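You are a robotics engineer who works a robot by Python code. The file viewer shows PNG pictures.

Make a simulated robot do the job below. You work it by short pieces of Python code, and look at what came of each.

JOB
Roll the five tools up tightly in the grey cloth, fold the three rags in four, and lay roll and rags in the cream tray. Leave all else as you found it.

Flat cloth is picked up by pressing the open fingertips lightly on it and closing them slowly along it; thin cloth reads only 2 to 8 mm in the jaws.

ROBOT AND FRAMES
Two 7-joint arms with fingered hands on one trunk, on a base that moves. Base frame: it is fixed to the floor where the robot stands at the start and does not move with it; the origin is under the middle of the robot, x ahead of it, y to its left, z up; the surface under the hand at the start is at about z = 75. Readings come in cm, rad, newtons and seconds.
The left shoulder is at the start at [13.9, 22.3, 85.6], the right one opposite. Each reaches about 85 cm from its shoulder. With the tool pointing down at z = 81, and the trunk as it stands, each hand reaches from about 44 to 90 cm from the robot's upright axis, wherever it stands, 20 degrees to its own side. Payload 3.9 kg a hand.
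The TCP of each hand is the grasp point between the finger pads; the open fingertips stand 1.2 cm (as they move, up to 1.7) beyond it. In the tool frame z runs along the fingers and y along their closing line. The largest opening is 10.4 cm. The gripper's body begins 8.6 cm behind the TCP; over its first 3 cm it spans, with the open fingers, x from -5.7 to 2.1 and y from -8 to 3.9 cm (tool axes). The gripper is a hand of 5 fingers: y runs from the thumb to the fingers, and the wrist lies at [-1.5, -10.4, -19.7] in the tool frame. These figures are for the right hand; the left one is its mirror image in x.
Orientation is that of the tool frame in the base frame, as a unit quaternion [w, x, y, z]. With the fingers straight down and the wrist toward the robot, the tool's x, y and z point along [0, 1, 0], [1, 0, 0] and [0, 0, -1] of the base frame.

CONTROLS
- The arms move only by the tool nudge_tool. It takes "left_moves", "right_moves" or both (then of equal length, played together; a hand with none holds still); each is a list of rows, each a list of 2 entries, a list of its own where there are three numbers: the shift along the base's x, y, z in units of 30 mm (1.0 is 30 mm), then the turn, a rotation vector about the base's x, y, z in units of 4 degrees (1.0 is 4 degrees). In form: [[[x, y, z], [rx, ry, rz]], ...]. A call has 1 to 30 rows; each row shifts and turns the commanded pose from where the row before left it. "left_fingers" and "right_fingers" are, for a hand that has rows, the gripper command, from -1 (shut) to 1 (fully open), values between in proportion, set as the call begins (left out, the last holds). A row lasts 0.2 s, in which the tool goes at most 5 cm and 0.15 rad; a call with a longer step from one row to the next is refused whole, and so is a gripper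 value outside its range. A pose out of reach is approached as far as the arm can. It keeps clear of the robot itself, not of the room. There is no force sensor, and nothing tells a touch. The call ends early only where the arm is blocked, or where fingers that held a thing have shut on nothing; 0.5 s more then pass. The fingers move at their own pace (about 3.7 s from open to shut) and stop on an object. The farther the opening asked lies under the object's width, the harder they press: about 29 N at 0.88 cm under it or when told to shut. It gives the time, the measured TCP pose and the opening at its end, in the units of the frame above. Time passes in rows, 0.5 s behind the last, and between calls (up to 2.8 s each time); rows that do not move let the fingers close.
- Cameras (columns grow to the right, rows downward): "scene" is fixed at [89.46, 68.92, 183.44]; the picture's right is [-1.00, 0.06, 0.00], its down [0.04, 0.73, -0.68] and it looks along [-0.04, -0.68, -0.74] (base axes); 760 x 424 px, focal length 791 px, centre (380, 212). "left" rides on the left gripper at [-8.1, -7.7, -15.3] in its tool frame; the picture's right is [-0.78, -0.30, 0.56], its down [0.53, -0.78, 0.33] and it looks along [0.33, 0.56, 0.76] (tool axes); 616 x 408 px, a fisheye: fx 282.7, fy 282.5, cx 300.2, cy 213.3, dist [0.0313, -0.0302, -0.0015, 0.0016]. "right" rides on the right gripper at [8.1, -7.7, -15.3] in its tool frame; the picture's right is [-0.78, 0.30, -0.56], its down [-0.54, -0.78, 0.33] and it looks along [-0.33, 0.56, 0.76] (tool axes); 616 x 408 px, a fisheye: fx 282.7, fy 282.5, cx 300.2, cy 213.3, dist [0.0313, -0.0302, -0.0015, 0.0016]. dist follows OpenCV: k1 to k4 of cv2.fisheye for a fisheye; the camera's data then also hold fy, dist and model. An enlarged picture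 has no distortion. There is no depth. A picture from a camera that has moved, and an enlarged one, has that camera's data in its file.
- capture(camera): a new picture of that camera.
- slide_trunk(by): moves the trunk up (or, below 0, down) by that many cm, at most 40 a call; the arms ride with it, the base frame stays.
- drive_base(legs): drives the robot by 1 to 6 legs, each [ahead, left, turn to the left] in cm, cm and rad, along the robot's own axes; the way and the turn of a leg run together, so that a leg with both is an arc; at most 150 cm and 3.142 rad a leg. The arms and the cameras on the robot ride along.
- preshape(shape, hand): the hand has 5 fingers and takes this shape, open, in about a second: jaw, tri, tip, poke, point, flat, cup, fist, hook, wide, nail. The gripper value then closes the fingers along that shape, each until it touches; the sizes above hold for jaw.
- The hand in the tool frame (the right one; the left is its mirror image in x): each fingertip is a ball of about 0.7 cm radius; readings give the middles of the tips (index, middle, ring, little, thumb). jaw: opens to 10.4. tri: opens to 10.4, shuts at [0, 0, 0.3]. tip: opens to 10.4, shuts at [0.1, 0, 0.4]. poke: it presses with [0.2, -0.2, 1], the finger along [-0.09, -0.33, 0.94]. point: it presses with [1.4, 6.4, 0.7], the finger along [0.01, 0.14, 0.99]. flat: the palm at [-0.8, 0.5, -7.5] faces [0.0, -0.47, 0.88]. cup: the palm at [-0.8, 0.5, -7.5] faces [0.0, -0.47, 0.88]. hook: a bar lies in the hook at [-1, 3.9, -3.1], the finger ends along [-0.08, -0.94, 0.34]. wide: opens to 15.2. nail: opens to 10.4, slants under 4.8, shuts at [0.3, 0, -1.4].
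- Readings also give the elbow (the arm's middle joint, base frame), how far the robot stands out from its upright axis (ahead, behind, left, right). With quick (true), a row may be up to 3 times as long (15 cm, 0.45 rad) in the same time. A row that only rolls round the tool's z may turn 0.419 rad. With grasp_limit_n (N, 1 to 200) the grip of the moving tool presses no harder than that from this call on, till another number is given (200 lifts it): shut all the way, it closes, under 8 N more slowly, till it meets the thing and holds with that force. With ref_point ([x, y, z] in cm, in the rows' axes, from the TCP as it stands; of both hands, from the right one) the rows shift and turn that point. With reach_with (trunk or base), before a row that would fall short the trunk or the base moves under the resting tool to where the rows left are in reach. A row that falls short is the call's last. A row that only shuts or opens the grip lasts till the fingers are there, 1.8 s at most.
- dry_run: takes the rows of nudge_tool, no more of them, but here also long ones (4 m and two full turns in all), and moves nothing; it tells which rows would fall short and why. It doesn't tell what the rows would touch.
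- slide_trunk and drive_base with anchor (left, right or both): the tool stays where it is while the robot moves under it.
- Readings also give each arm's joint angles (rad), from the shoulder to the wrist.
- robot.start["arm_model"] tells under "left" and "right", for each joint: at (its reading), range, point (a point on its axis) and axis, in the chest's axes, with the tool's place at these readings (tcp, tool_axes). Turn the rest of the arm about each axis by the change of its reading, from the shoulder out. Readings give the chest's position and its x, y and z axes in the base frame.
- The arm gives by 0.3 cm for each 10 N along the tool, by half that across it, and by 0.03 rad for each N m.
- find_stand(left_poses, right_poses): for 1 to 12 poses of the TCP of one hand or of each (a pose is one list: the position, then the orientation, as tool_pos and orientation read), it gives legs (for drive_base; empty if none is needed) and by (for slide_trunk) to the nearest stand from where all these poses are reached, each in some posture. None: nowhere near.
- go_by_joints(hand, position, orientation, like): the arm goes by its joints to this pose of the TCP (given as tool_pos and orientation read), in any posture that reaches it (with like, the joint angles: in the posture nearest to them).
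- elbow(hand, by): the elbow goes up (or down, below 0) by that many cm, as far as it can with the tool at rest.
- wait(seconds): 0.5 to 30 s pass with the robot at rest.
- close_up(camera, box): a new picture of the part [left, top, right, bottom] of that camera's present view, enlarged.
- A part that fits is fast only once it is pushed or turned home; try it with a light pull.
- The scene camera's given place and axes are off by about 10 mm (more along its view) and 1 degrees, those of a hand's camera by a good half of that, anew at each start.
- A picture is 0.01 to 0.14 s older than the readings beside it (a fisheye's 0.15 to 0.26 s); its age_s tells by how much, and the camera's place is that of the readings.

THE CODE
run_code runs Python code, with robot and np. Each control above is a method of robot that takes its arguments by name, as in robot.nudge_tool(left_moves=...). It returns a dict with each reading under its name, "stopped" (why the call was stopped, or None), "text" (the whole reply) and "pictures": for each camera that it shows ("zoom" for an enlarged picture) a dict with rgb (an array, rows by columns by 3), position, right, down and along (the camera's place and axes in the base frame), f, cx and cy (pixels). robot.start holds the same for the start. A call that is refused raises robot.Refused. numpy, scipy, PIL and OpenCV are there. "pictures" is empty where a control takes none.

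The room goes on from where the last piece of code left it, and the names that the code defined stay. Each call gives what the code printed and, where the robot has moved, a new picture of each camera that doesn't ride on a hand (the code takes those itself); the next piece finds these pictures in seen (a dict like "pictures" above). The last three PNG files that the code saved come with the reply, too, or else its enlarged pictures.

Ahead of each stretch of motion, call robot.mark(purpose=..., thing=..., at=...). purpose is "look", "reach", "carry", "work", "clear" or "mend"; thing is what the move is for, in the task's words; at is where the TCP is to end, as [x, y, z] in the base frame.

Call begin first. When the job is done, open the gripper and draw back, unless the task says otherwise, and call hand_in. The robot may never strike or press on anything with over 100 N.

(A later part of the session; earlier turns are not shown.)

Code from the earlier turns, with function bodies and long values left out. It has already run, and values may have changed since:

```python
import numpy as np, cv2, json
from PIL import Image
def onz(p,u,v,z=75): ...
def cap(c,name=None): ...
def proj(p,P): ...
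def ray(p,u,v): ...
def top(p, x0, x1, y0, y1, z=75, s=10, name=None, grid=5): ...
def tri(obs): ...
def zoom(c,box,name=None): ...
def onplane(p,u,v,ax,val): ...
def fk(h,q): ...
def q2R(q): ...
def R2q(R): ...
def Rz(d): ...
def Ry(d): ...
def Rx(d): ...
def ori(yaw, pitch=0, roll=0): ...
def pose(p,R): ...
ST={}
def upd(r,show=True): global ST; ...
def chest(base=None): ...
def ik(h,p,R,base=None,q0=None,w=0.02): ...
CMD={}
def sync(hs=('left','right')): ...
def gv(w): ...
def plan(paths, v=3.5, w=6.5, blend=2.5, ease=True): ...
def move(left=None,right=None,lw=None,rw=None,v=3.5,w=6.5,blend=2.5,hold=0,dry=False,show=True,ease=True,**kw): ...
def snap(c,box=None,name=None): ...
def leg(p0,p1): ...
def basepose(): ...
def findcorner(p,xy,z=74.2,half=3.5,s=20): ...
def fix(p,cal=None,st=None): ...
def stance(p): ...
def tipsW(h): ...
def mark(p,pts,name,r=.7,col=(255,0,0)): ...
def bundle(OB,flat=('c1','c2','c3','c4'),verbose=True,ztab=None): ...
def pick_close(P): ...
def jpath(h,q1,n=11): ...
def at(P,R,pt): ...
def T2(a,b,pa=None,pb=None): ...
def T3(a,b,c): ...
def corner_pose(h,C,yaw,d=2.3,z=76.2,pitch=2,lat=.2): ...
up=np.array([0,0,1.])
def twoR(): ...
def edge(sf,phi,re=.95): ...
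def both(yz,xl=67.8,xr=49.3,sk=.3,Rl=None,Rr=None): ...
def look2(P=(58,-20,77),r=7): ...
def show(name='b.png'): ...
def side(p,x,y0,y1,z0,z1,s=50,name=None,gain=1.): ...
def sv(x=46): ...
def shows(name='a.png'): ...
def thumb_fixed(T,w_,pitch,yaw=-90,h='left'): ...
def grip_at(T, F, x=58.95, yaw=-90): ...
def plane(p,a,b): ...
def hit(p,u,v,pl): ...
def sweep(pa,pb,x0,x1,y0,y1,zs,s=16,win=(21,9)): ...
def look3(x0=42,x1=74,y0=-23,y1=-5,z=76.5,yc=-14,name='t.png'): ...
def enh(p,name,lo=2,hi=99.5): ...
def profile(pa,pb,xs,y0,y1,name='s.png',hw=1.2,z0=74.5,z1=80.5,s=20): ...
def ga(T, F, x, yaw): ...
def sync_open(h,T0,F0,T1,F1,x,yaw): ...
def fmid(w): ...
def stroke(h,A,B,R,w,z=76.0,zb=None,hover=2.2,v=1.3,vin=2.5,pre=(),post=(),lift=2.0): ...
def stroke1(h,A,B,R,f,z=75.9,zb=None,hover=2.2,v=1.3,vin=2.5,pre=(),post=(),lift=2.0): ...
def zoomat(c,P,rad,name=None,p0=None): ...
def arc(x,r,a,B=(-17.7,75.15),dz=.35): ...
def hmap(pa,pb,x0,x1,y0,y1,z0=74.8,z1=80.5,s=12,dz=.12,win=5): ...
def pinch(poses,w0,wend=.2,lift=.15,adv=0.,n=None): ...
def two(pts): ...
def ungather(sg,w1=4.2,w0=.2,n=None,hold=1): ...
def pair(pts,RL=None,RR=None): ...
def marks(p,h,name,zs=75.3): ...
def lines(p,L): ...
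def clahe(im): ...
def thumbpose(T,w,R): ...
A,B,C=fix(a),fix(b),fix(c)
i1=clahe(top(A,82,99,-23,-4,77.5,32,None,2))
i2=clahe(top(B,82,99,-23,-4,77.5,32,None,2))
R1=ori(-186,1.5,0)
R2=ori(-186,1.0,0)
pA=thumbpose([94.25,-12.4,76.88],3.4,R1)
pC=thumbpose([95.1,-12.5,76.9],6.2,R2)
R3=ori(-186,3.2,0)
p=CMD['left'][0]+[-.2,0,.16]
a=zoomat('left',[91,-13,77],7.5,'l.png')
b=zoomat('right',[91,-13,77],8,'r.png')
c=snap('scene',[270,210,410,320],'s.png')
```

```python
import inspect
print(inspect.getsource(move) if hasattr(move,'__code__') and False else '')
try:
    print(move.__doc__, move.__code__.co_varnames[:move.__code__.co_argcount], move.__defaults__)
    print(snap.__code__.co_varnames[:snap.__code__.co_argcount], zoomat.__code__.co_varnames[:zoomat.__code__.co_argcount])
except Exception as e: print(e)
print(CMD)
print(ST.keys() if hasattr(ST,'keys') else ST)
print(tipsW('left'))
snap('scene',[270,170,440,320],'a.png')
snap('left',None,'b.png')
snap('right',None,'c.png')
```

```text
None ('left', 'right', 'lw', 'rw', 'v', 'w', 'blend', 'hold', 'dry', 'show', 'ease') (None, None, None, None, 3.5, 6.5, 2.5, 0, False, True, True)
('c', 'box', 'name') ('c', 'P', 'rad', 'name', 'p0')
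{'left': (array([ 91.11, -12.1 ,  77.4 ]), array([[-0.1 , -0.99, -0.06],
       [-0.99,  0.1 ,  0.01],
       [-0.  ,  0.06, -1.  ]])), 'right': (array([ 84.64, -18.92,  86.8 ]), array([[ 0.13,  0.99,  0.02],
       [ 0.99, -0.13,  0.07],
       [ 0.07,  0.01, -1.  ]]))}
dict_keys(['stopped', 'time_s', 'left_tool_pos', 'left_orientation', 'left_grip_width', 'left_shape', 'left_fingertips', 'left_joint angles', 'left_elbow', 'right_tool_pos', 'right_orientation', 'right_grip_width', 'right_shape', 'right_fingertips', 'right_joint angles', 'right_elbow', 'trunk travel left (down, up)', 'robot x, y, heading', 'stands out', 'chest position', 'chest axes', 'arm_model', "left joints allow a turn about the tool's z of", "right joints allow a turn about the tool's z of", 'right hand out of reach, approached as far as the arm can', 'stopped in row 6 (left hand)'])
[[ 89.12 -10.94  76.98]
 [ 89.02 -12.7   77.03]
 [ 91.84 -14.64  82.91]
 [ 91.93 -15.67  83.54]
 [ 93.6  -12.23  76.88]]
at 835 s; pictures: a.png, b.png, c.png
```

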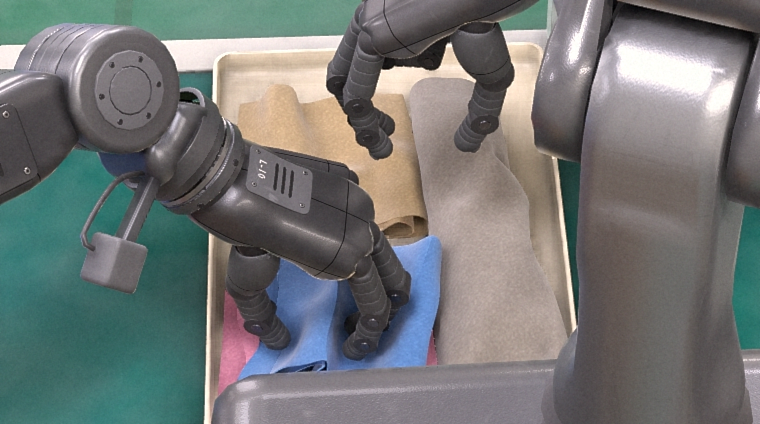

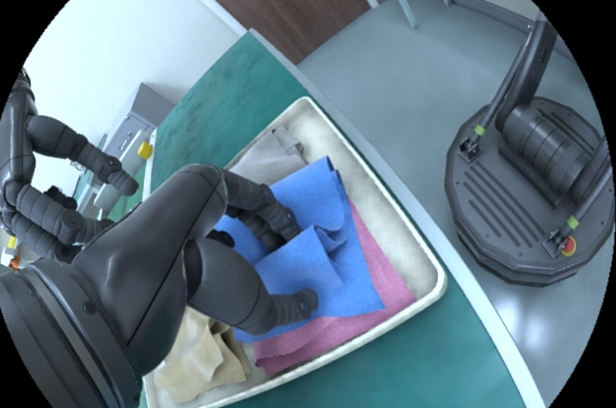

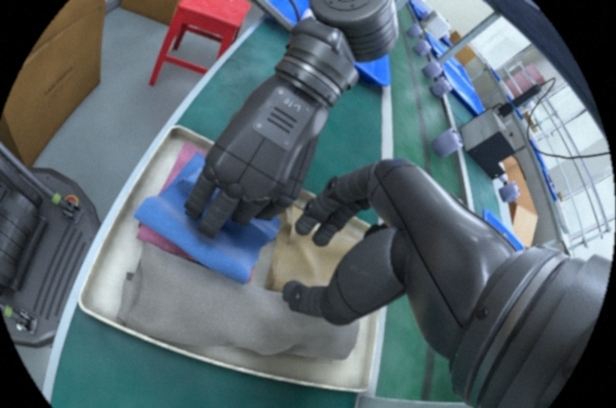

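```python
zoomat('left',[91.5,-11,77],9,'a.png')
zoomat('right',[89,-12,77],10,'b.png')
print(ST['left_tool_pos'],ST['left_grip_width'],ST['left_fingertips'])
import dis
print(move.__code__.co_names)
```

```text
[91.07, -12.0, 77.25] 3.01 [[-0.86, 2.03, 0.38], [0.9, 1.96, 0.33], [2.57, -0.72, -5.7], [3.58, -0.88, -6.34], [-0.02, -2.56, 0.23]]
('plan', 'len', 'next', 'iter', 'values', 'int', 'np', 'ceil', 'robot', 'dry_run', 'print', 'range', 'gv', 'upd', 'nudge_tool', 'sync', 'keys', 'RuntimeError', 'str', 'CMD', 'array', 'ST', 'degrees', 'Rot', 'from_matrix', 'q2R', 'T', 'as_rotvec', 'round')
at 835 s; pictures: a.png, b.png
```

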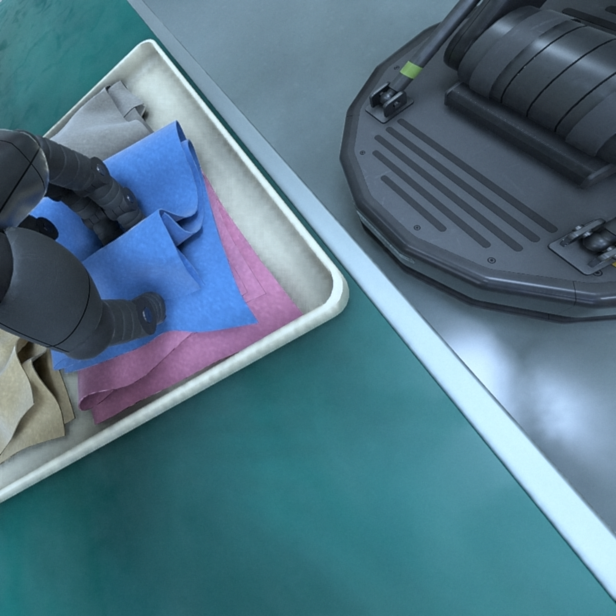

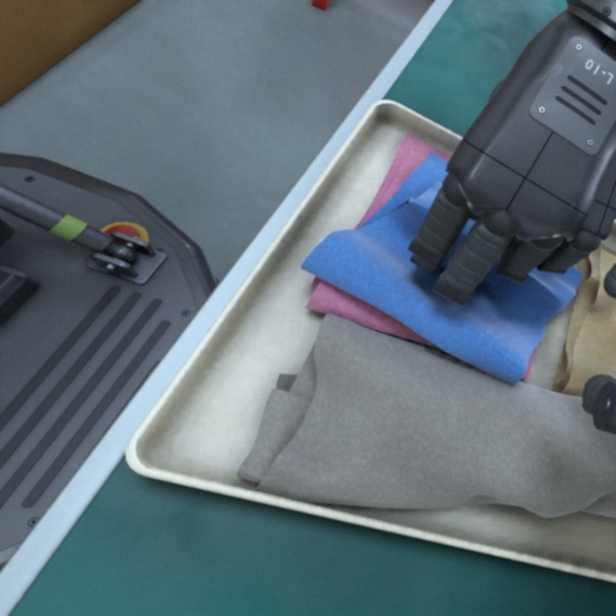

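```python
p,R=CMD['left']
tgt=np.array([91.75,-12.2,77.47])
robot.mark(purpose='work',thing='blue rag',at=tgt.tolist())
move(left=[(p+np.array([0.1,0,0.07]),None),(tgt,None)],lw=5.3,v=0.6,hold=3)
print(ST['left_tool_pos'],ST['left_grip_width']);print(tipsW('left'))
snap('scene',[270,170,440,320],'a.png')
snap('left',[200,110,470,380],'b.png')
```

```text
t 835.9 left [91.68, -12.12, 77.34] err [-0.07  0.08 -0.13] [-0.2 -0.1  0.3] w 5.24 q [ 1.2  0.8 -1.4  1.7  1.8 -1.  -1. ] el [124.6, 6.1, 101.2]
[91.68, -12.12, 77.34] 5.24
[[ 88.42 -10.81  77.08]
 [ 88.15 -12.62  77.09]
 [ 92.4  -14.64  82.82]
 [ 92.56 -15.9   83.45]
 [ 95.17 -12.46  76.86]]
at 836 s; pictures: scene, a.png, b.png
```

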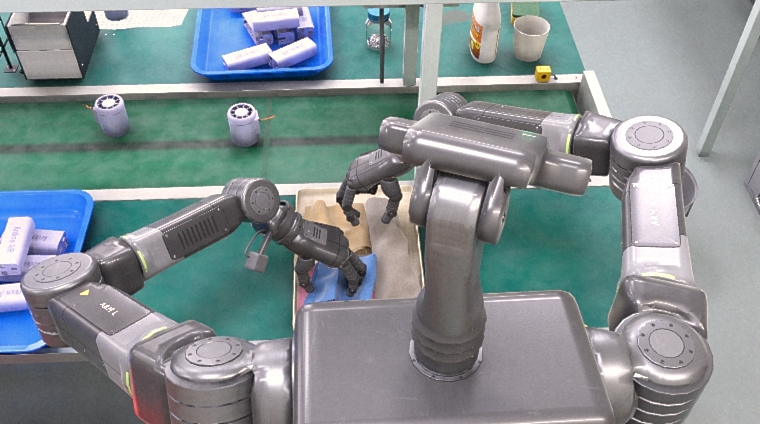

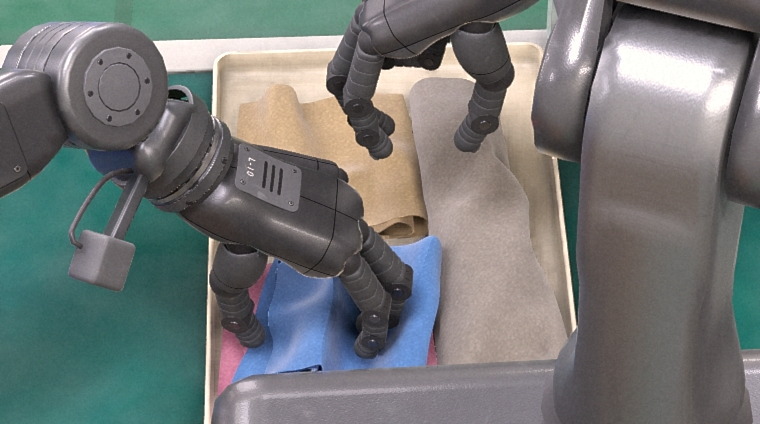

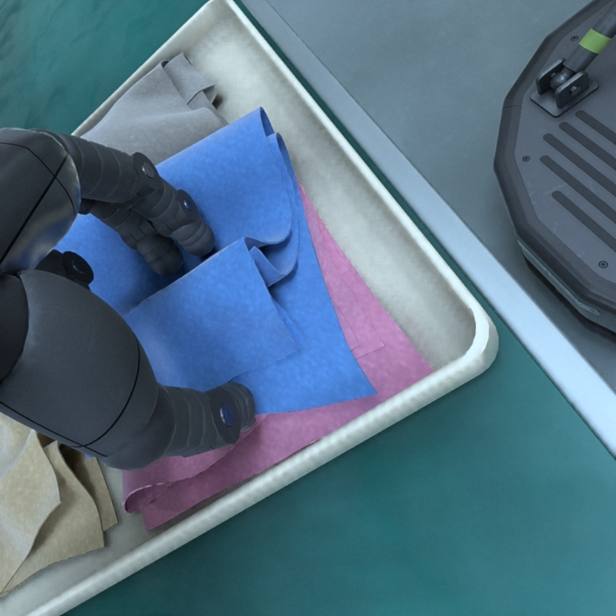

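```python
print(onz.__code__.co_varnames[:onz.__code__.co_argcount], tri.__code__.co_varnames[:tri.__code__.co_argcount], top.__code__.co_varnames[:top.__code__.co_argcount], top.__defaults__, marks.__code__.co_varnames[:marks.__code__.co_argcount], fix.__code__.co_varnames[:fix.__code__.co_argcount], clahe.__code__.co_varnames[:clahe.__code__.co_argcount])
pl=snap('left',[250,180,410,340],'a.png')
ps=snap('scene',[295,240,385,315],'b.png')
pr=snap('right',[120,130,300,310],'c.png')
print(type(pl), pl.keys() if hasattr(pl,'keys') else None)
```

```text
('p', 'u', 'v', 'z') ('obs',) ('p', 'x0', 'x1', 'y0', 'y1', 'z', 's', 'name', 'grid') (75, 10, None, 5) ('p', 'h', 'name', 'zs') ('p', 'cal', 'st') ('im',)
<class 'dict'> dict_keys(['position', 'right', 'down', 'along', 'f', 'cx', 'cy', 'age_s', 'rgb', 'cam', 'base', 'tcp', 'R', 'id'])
at 836 s; pictures: a.png, b.png, c.png
```

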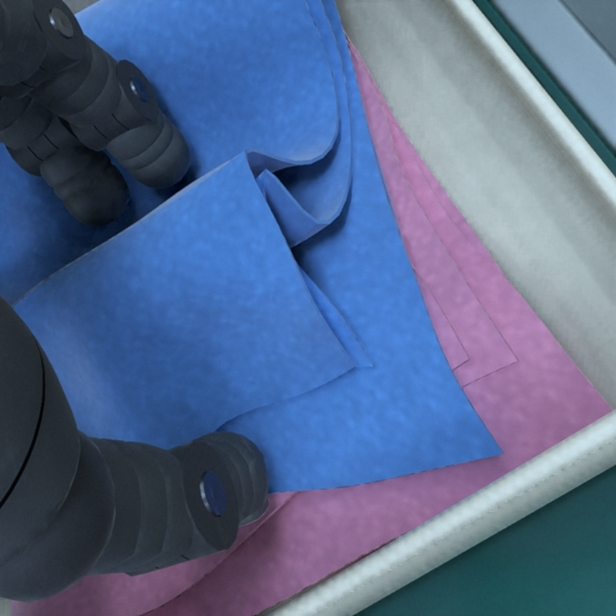

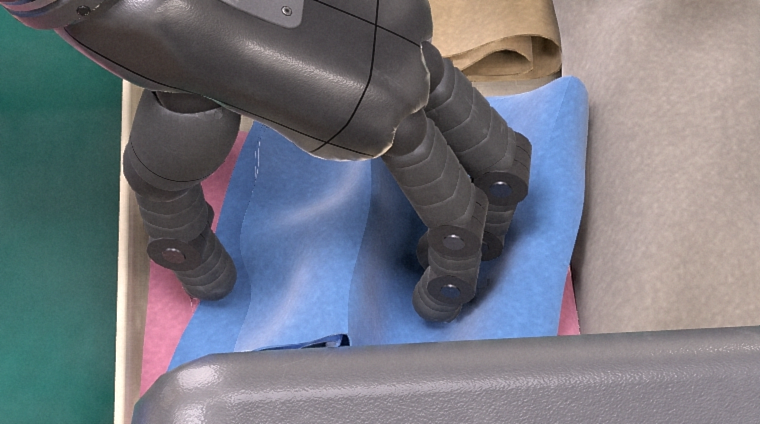

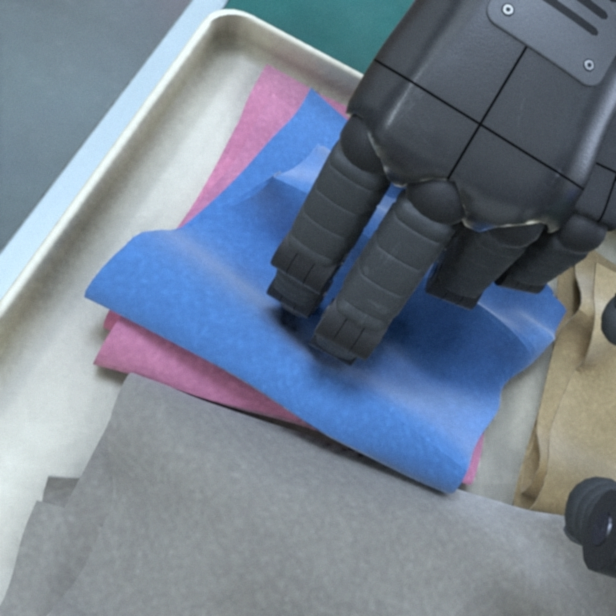

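```python
def T(*o):
    try: return tri(list(o))
    except Exception as e: return e
print('crest near',T((pl,247,153),(pr,273,178)), T((pl,247,153),(ps,348,335)))
print('flap corner',T((pl,357,366),(pr,318,146)))
print('lower corner',T((pl,501,454),(pr,312,89)))
for z in (76.3,76.8,77.3):
    print(z,'left edge',onz(pl,357,366,z),onz(pl,280,402,z),onz(pl,218,428,z),'thumb',onz(pl,245,470,z))
    print('   scene edge',onz(ps,238,335,z),onz(ps,250,270,z),onz(ps,242,235,z),onz(ps,258,170,z),onz(ps,272,132,z), 'thumb',onz(ps,213,277,z))
for z in (77.5,78,78.5):
    print(z,'crest',onz(pl,247,153,z),onz(pl,130,228,z),onz(pl,12,303,z),'scene',onz(ps,348,335,z),onz(ps,358,260,z),onz(ps,372,170,z))
print('idx',onz(ps,436,300,77.08))
```

```text
crest near (array([91.24, -9.28, 79.12]), [0.2, 0.2]) (array([91.96, -8.42, 79.52]), [0.58, 0.58])
flap corner (array([94.52, -9.99, 76.87]), [0.15, 0.15])
lower corner (array([96.87, -8.8 , 76.54]), [0.26, 0.26])
76.3 left edge [ 94.25 -10.02  76.3 ] [ 93.99 -11.64  76.3 ] [ 93.72 -13.01  76.3 ] thumb [ 94.68 -12.82  76.3 ]
   scene edge [ 95.51 -10.34  76.3 ] [ 95.14 -12.72  76.3 ] [ 95.37 -14.05  76.3 ] [ 94.87 -16.52  76.3 ] [ 94.43 -17.98  76.3 ] thumb [ 96.25 -12.53  76.3 ]
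76.8 left edge [94.46 -9.86 76.8 ] [ 94.21 -11.43  76.8 ] [ 93.95 -12.75  76.8 ] thumb [ 94.88 -12.57  76.8 ]
   scene edge [95.48 -9.97 76.8 ] [ 95.11 -12.34  76.8 ] [ 95.34 -13.67  76.8 ] [ 94.84 -16.12  76.8 ] [ 94.4  -17.57  76.8 ] thumb [ 96.21 -12.15  76.8 ]
77.3 left edge [94.67 -9.69 77.3 ] [ 94.43 -11.21  77.3 ] [ 94.18 -12.5   77.3 ] thumb [ 95.08 -12.32  77.3 ]
   scene edge [95.46 -9.6  77.3 ] [ 95.09 -11.96  77.3 ] [ 95.32 -13.28  77.3 ] [ 94.82 -15.72  77.3 ] [ 94.38 -17.17  77.3 ] thumb [ 96.18 -11.77  77.3 ]
77.5 crest [89.99 -9.6  77.5 ] [ 89.65 -12.56  77.5 ] [ 89.25 -15.88  77.5 ] scene [92.24 -9.26 77.5 ] [ 91.88 -11.98  77.5 ] [ 91.38 -15.35  77.5 ]
78 crest [90.36 -9.44 78.  ] [ 90.03 -12.29  78.  ] [ 89.65 -15.5   78.  ] scene [92.22 -8.89 78.  ] [ 91.87 -11.6   78.  ] [ 91.37 -14.95  78.  ]
78.5 crest [90.74 -9.28 78.5 ] [ 90.42 -12.03  78.5 ] [ 90.05 -15.13  78.5 ] scene [92.21 -8.52 78.5 ] [ 91.86 -11.22  78.5 ] [ 91.36 -14.55  78.5 ]
idx [ 89.63 -10.68  77.08]
at 836 s; pictures: none, as the robot has not moved
```

```python
p,R=CMD['left']
tgt=np.array([90.3,-13.3,77.47])
robot.mark(purpose='reach',thing='blue rag',at=tgt.tolist())
move(left=[(p+np.array([-0.3,-0.1,2.2]),None)],v=1.5)
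move(left=[(tgt+np.array([0,0,2.3]),None)],lw=3.1,v=0.6,hold=1)
print(tipsW('left'))
move(left=[(tgt,None)],v=0.8)
print(tipsW('left'))
pl=snap('left',[230,160,430,360],'a.png')
ps=snap('scene',[295,240,385,315],'b.png')
```

```text
t 836.8 left [91.39, -12.21, 79.57] err [-0.06  0.09 -0.1 ] [-0.2 -0.1  0.3] w 5.25 q [ 1.2  0.8 -1.4  1.7  1.8 -1.  -1. ] el [124.7, 5.9, 102.0]
t 838.2 left [90.36, -13.2, 79.59] err [ 0.06  0.1  -0.18] [-0.5  0.2  0.5] w 2.86 q [ 1.2  0.8 -1.4  1.7  1.8 -1.  -1. ] el [123.8, 5.1, 101.7]
[[ 88.28 -12.02  79.3 ]
 [ 88.02 -13.91  79.38]
 [ 91.16 -15.75  85.2 ]
 [ 91.19 -16.84  85.74]
 [ 92.51 -13.34  79.18]]
t 839.6 left [90.28, -13.23, 77.36] err [-0.02  0.07 -0.11] [-0.1 -0.   0.3] w 3.15 q [ 1.2  0.7 -1.4  1.6  1.8 -1.  -1. ] el [123.3, 5.1, 100.7]
[[ 88.1  -12.04  77.09]
 [ 87.94 -13.93  77.14]
 [ 91.13 -15.91  82.83]
 [ 91.07 -16.92  83.49]
 [ 92.53 -13.46  76.93]]
at 840 s; pictures: scene, a.png, b.png
```

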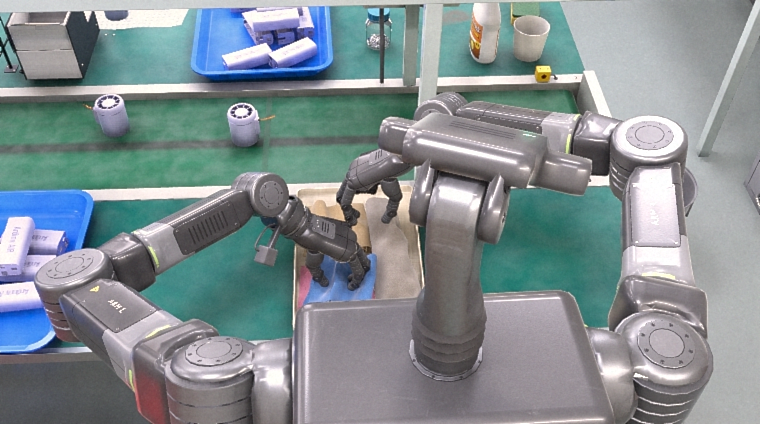

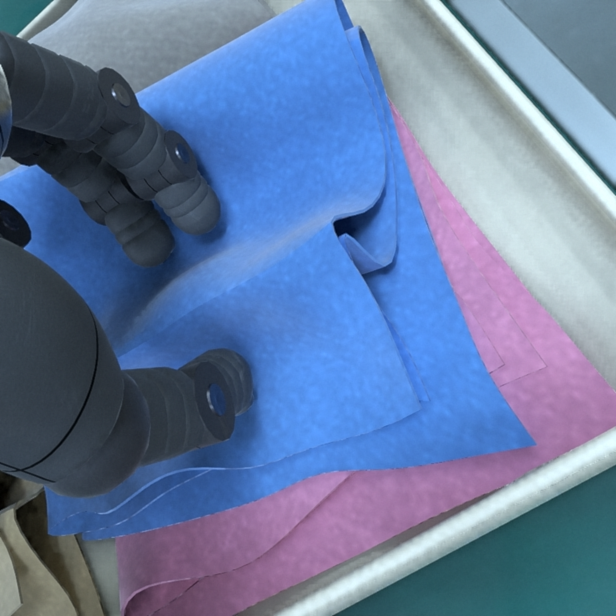

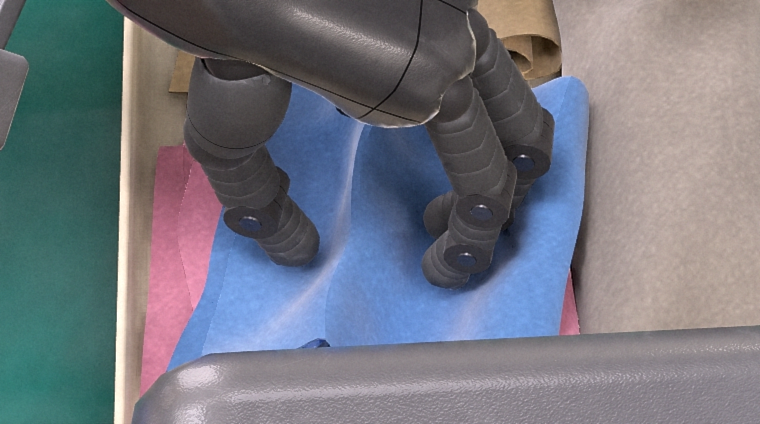

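```python
p,R=CMD['left']
tgt=p+np.array([0.95,-0.12,0.0])
robot.mark(purpose='work',thing='blue rag',at=tgt.tolist())
move(left=[(tgt,None)],lw=5.0,v=0.3,hold=1,ease=False)
print(tipsW('left'))
pl=snap('left',[230,160,430,360],'a.png')
ps=snap('scene',[295,240,385,315],'b.png')
```

```text
t 840.8 left [91.25, -13.35, 77.37] err [ 0.    0.07 -0.1 ] [-0.2 -0.1  0.3] w 4.91 q [ 1.2  0.8 -1.4  1.6  1.8 -1.  -1. ] el [123.7, 5.5, 100.8]
[[ 88.1  -12.06  77.2 ]
 [ 87.98 -13.95  77.16]
 [ 92.1  -16.02  82.85]
 [ 92.03 -17.03  83.51]
 [ 94.5  -13.61  76.92]]
at 841 s; pictures: scene, a.png, b.png
```

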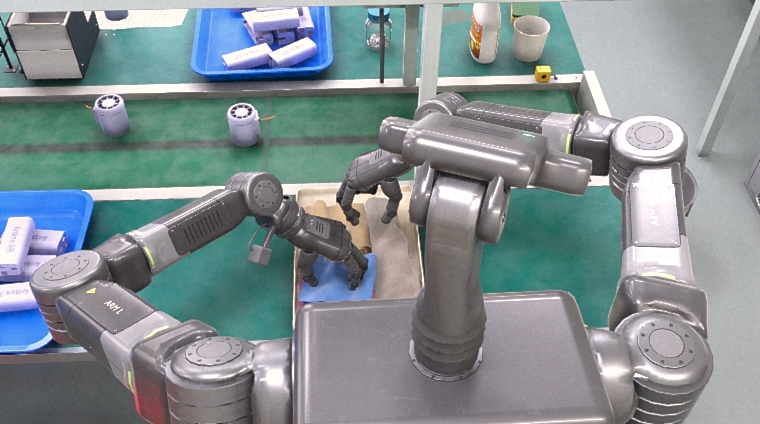

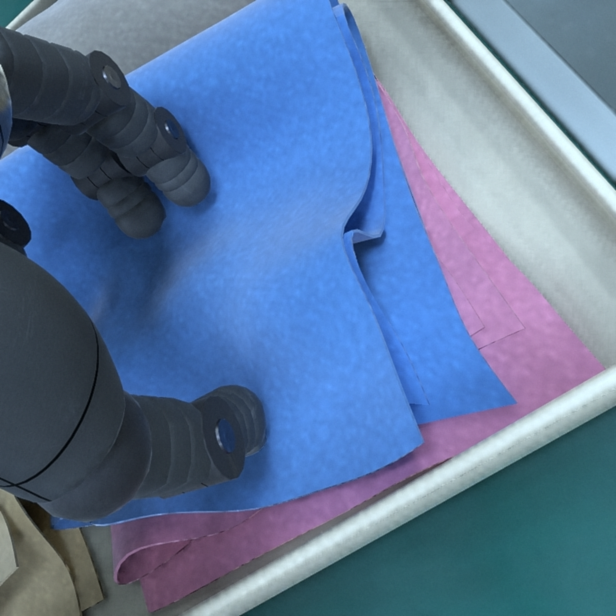

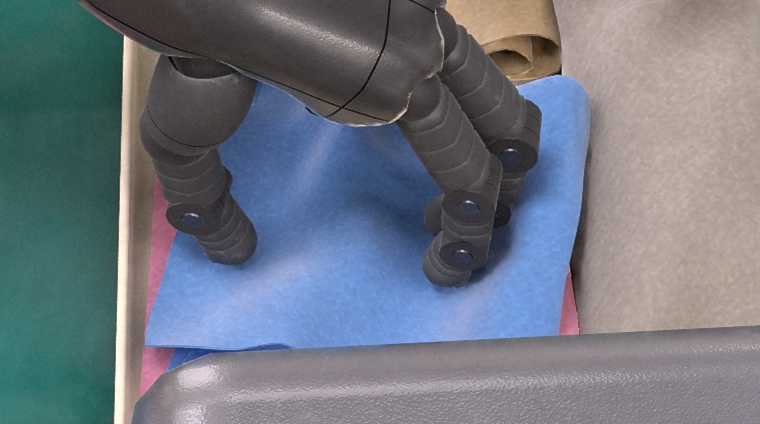

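```python
p,R=CMD['left']
tgt=np.array([96.0,-12.0,90.0])
robot.mark(purpose='clear',thing='blue rag',at=tgt.tolist())
move(left=[(p+np.array([0,0,4.0]),None),(tgt,None)],v=2.5)
print(ST['right_tool_pos'],ST['right_elbow'],ST['right_joint angles'])
pl=snap('left',None,'a.png')
ps=snap('scene',[270,170,440,320],'b.png')
pr=snap('right',[60,100,400,408],'c.png')
```

```text
t 842.6 left [96.03, -11.95, 89.88] err [ 0.03  0.05 -0.12] [-0.2 -0.1  0.3] w 4.92 q [ 1.3  0.9 -1.3  1.8  1.9 -1.2 -0.9] el [127.8, 7.7, 106.5]
[84.47, -18.98, 86.74] [48.8, -3.5, 111.8] [1.653, 0.34, -1.756, 1.386, 2.005, -0.833, -0.564]
at 843 s; pictures: scene, a.png, b.png, c.png
```

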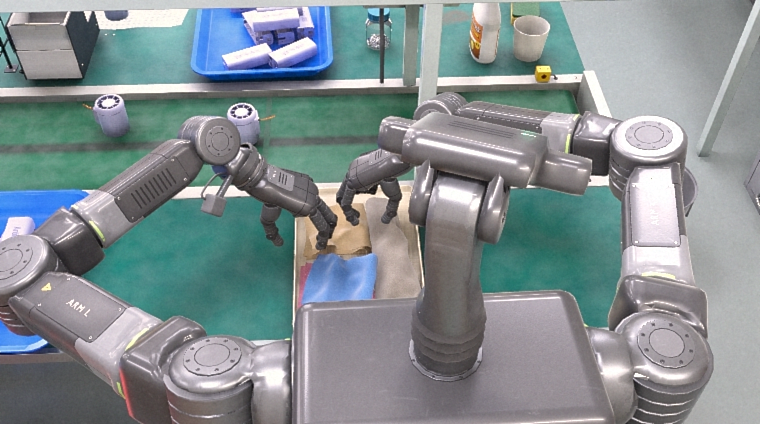

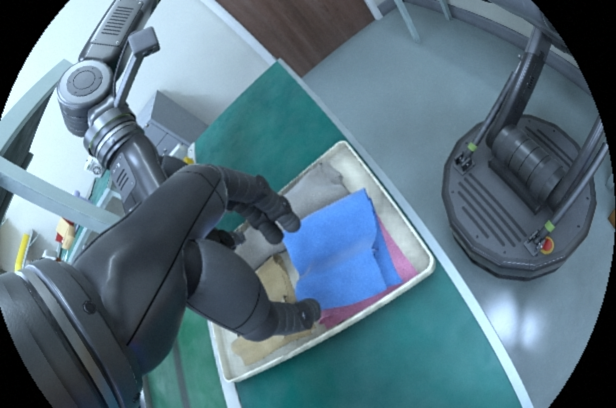

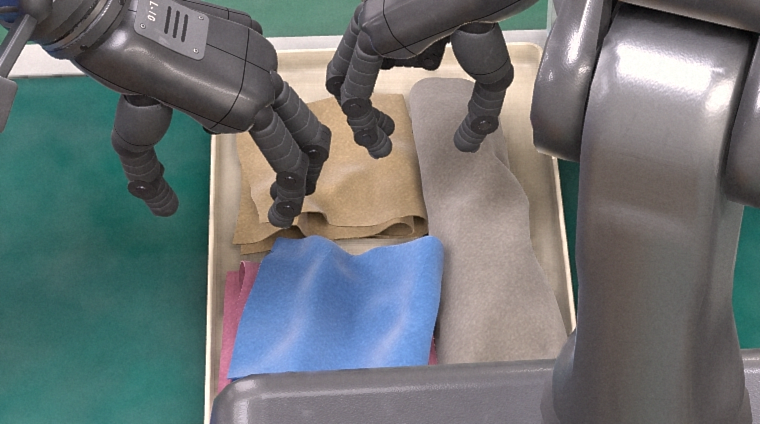

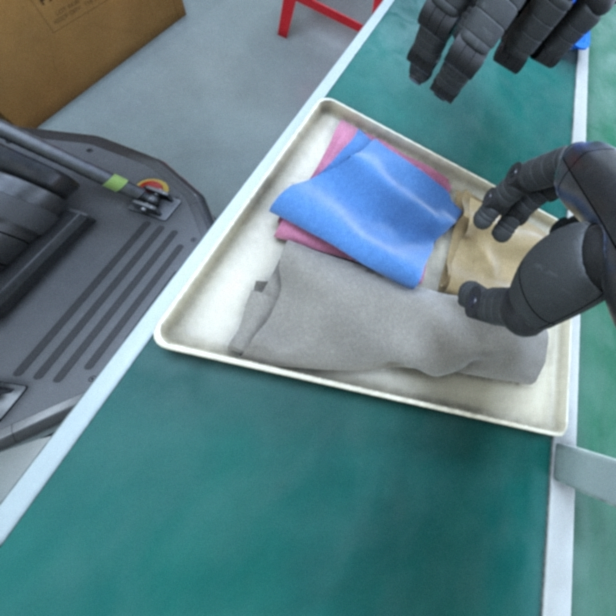

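```python
a=snap('left',[225,140,445,360],'a.png')
b=snap('right',[170,190,300,320],'b.png')
c=snap('right',[270,190,400,330],'c.png')
```

```text
at 843 s; pictures: a.png, b.png, c.png
```

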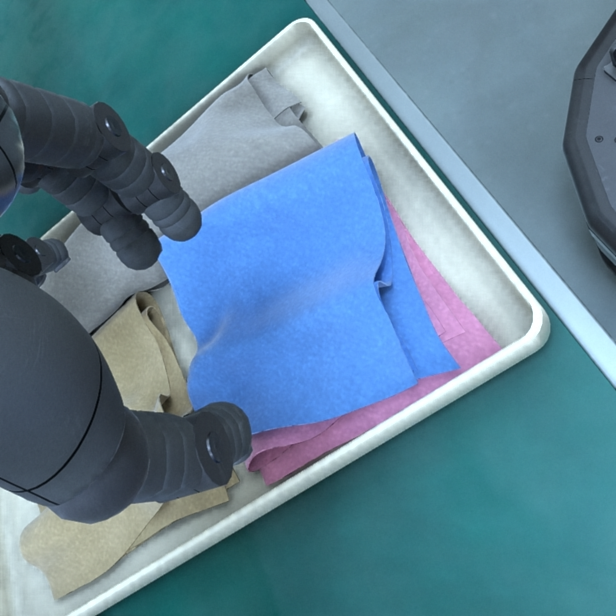

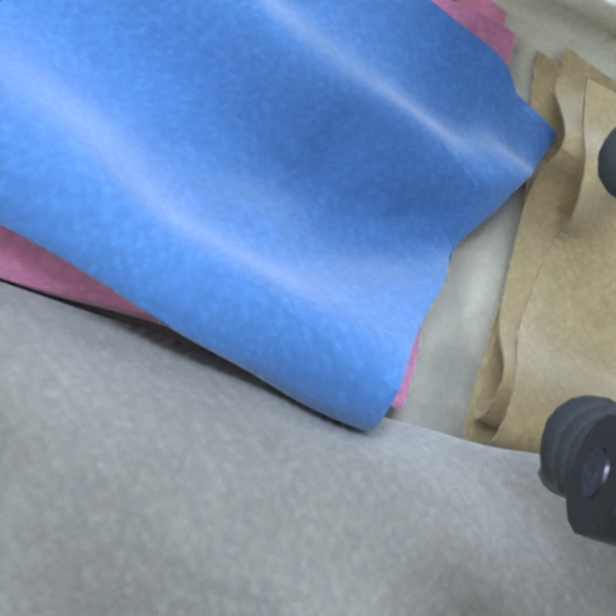

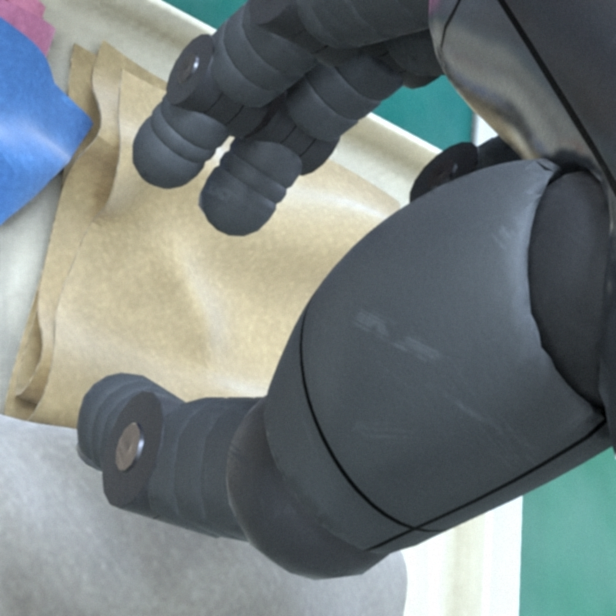

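```python
L=np.array([103.0,-6.0,97.0]); Rr=np.array([70.0,-8.0,97.0])
pr0=CMD['right'][0]
move(left=[(L,None)],right=[(pr0+np.array([-3,2.5,4.5]),None),(Rr,None)],dry=True)
```

```text
Traceback (most recent call last):
  File "code356", line 3, in <module>
    move(left=[(L,None)],right=[(pr0+np.array([-3,2.5,4.5]),None),(Rr,None)],dry=True)
    ~~~~^^^^^^^^^^^^^^^^^^^^^^^^^^^^^^^^^^^^^^^^^^^^^^^^^^^^^^^^^^^^^^^^^^^^^^^^^^^^^^
  File "code10", line 42, in move
    rows,end=plan(paths,v,w,blend,ease)
             ~~~~^^^^^^^^^^^^^^^^^^^^^^
  File "code10", line 29, in plan
    x=f(t)
  File "code10", line 26, in <lambda>
    f=lambda t:np.array([np.interp(t,T,P[:,k]) for k in range(3)])
                         ~~~~~~~~~^^^^^^^^^^^^
ValueError: fp and xp are not of the same length.
at 843 s; pictures: none, as the robot has not moved
```

```python
pl0=CMD['left'][0]
pathL=[(pl0+np.array([2,1.5,2.8]),None),(L,None)]
pathR=[(pr0+np.array([-3,2.5,4.5]),None),(Rr,None)]
move(left=pathL,right=pathR,dry=True)
```

```text
dry 8 every row is in reach
left fingertips at the last pose, as now bent (base frame): [[99.9, -4.7, 96.7], [99.7, -6.5, 96.7], [103.8, -8.5, 102.3], [103.8, -9.6, 103.0], [106.3, -6.3, 96.4]]
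right fingertips at the last pose, as now bent (base frame): [[72.4, -7.5, 96.6], [72.1, -9.1, 96.5], [68.7, -10.8, 102.3], [68.4, -12.0, 102.9], [67.4, -7.7, 96.6]]
at 843 s; pictures: scene
```

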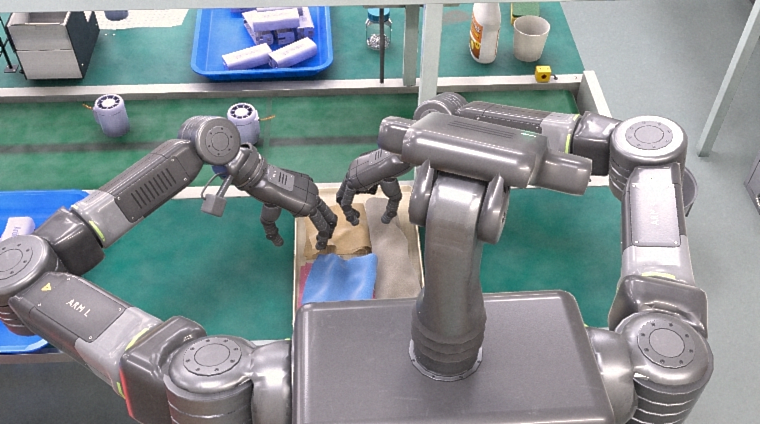

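```python
robot.mark(purpose='clear',thing='cream tray',at=Rr.tolist())
move(left=pathL,right=pathR,lw=10.4,rw=10.4,v=2.5)
print(ST['left_grip_width'],ST['right_grip_width'])
a=snap('scene',[270,170,440,320],'a.png')
b=snap('right',None,'b.png')
c=snap('left',None,'c.png')
```

```text
t 845.3 left [102.98, -5.95, 96.92] err [-0.02  0.05 -0.08] [-0.2 -0.1  0.3] w 9.85 q [ 1.4  1.2 -1.2  2.   2.1 -1.4 -0.9] el [132.6, 14.8, 109.89]
t 845.3 right [69.82, -8.01, 96.99] err [-0.18 -0.01 -0.01] [0.2 0.  0.1] w 9.91 q [ 1.9  0.9 -1.7  2.   2.1 -1.  -0.5] el [33.3, 6.9, 117.0]
9.85 9.91
at 845 s; pictures: scene, a.png, b.png, c.png
```

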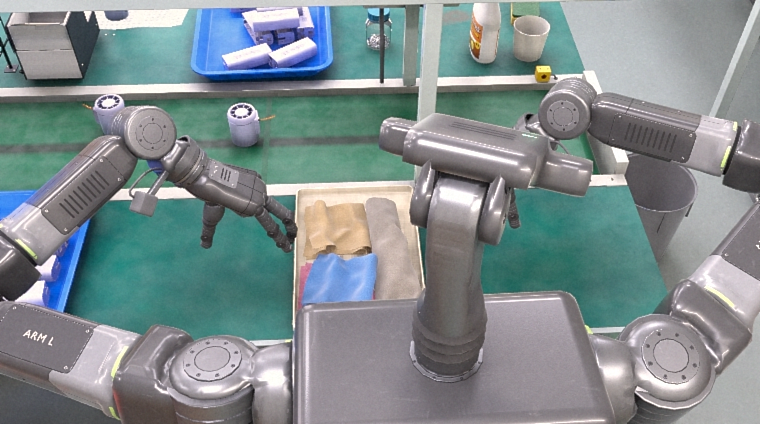

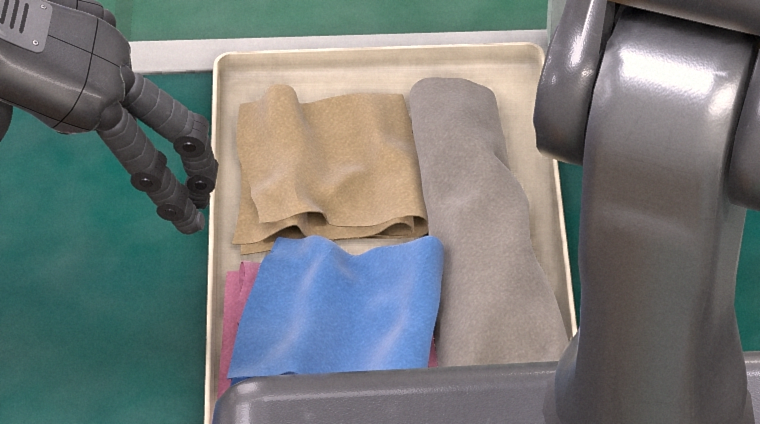

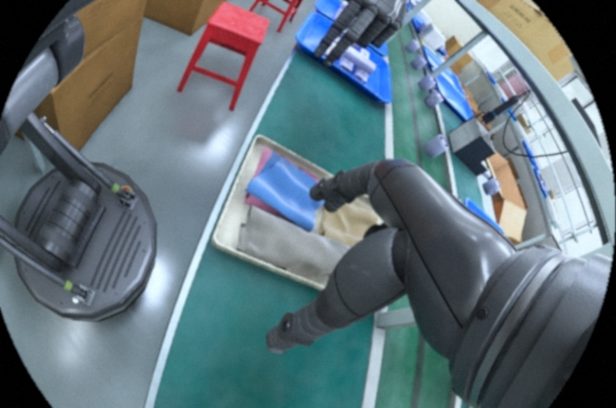

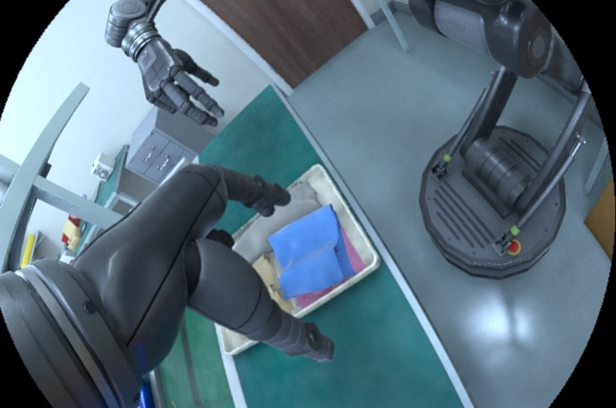

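```python
from PIL import Image
s0=robot.start['pictures']['scene']['rgb']
s1=robot.capture(camera='scene')['pictures']['scene']['rgb']
Image.fromarray(np.vstack([s0,s1]).astype('uint8')).resize((1064,1187)).save('a.png')
b=snap('right',[205,125,345,300],'b.png')
```

```text
at 845 s; pictures: a.png, b.png
```

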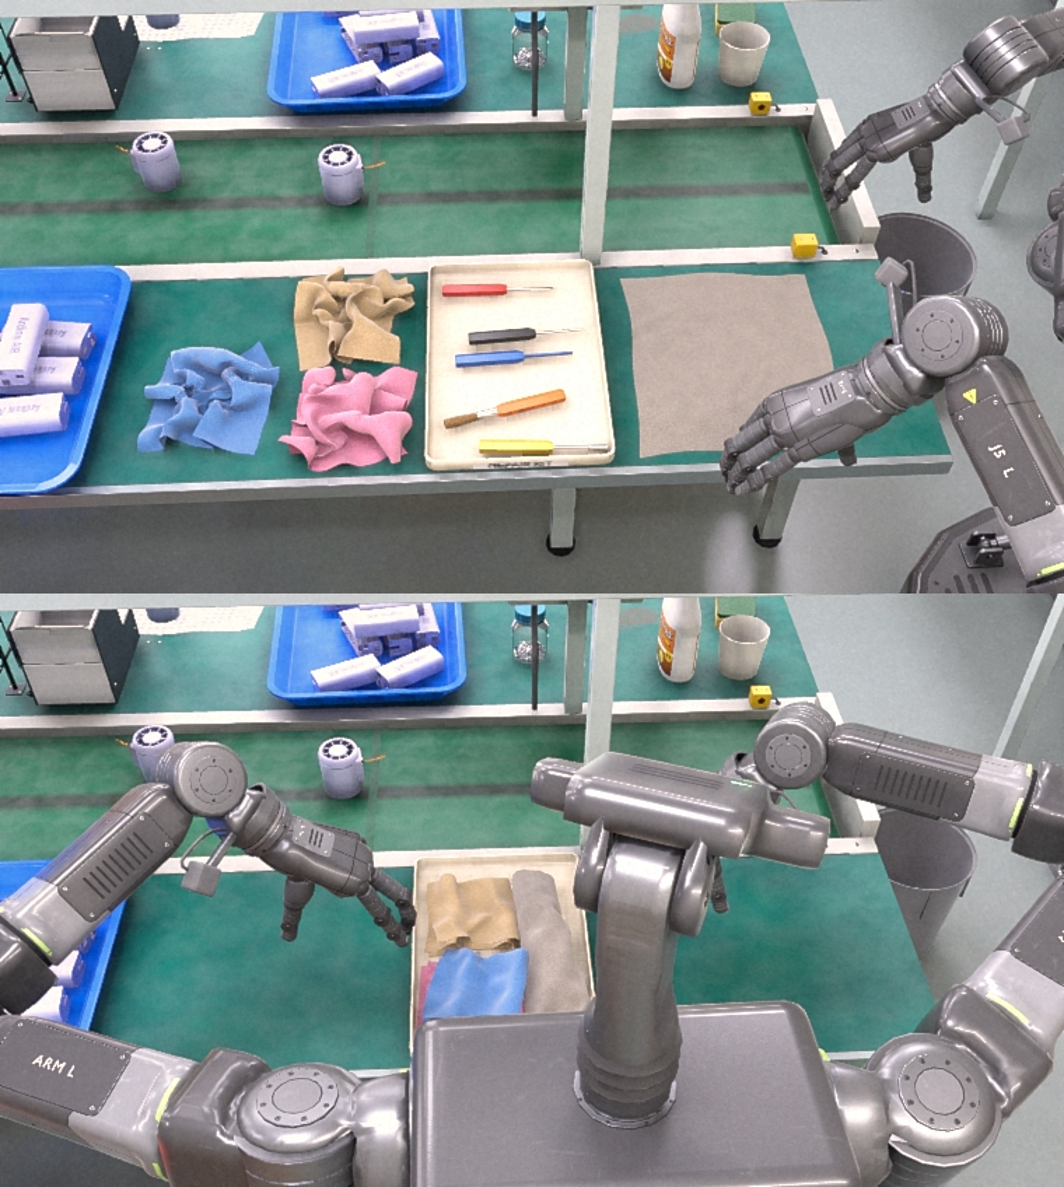

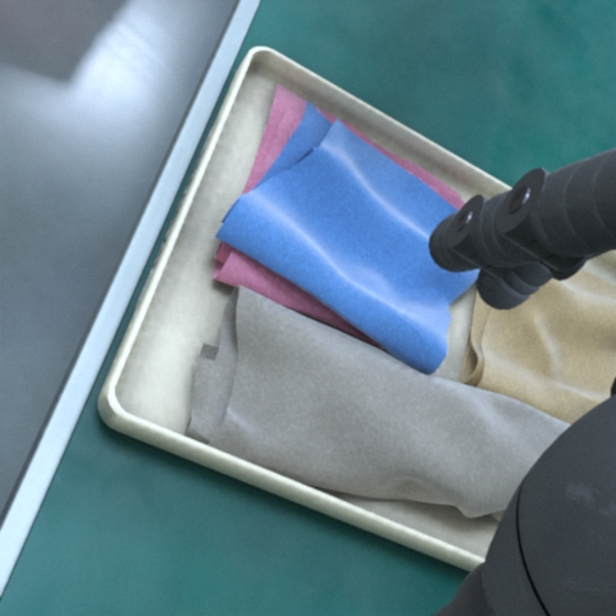

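Request:
hand_in()

```text
Handed in.
```

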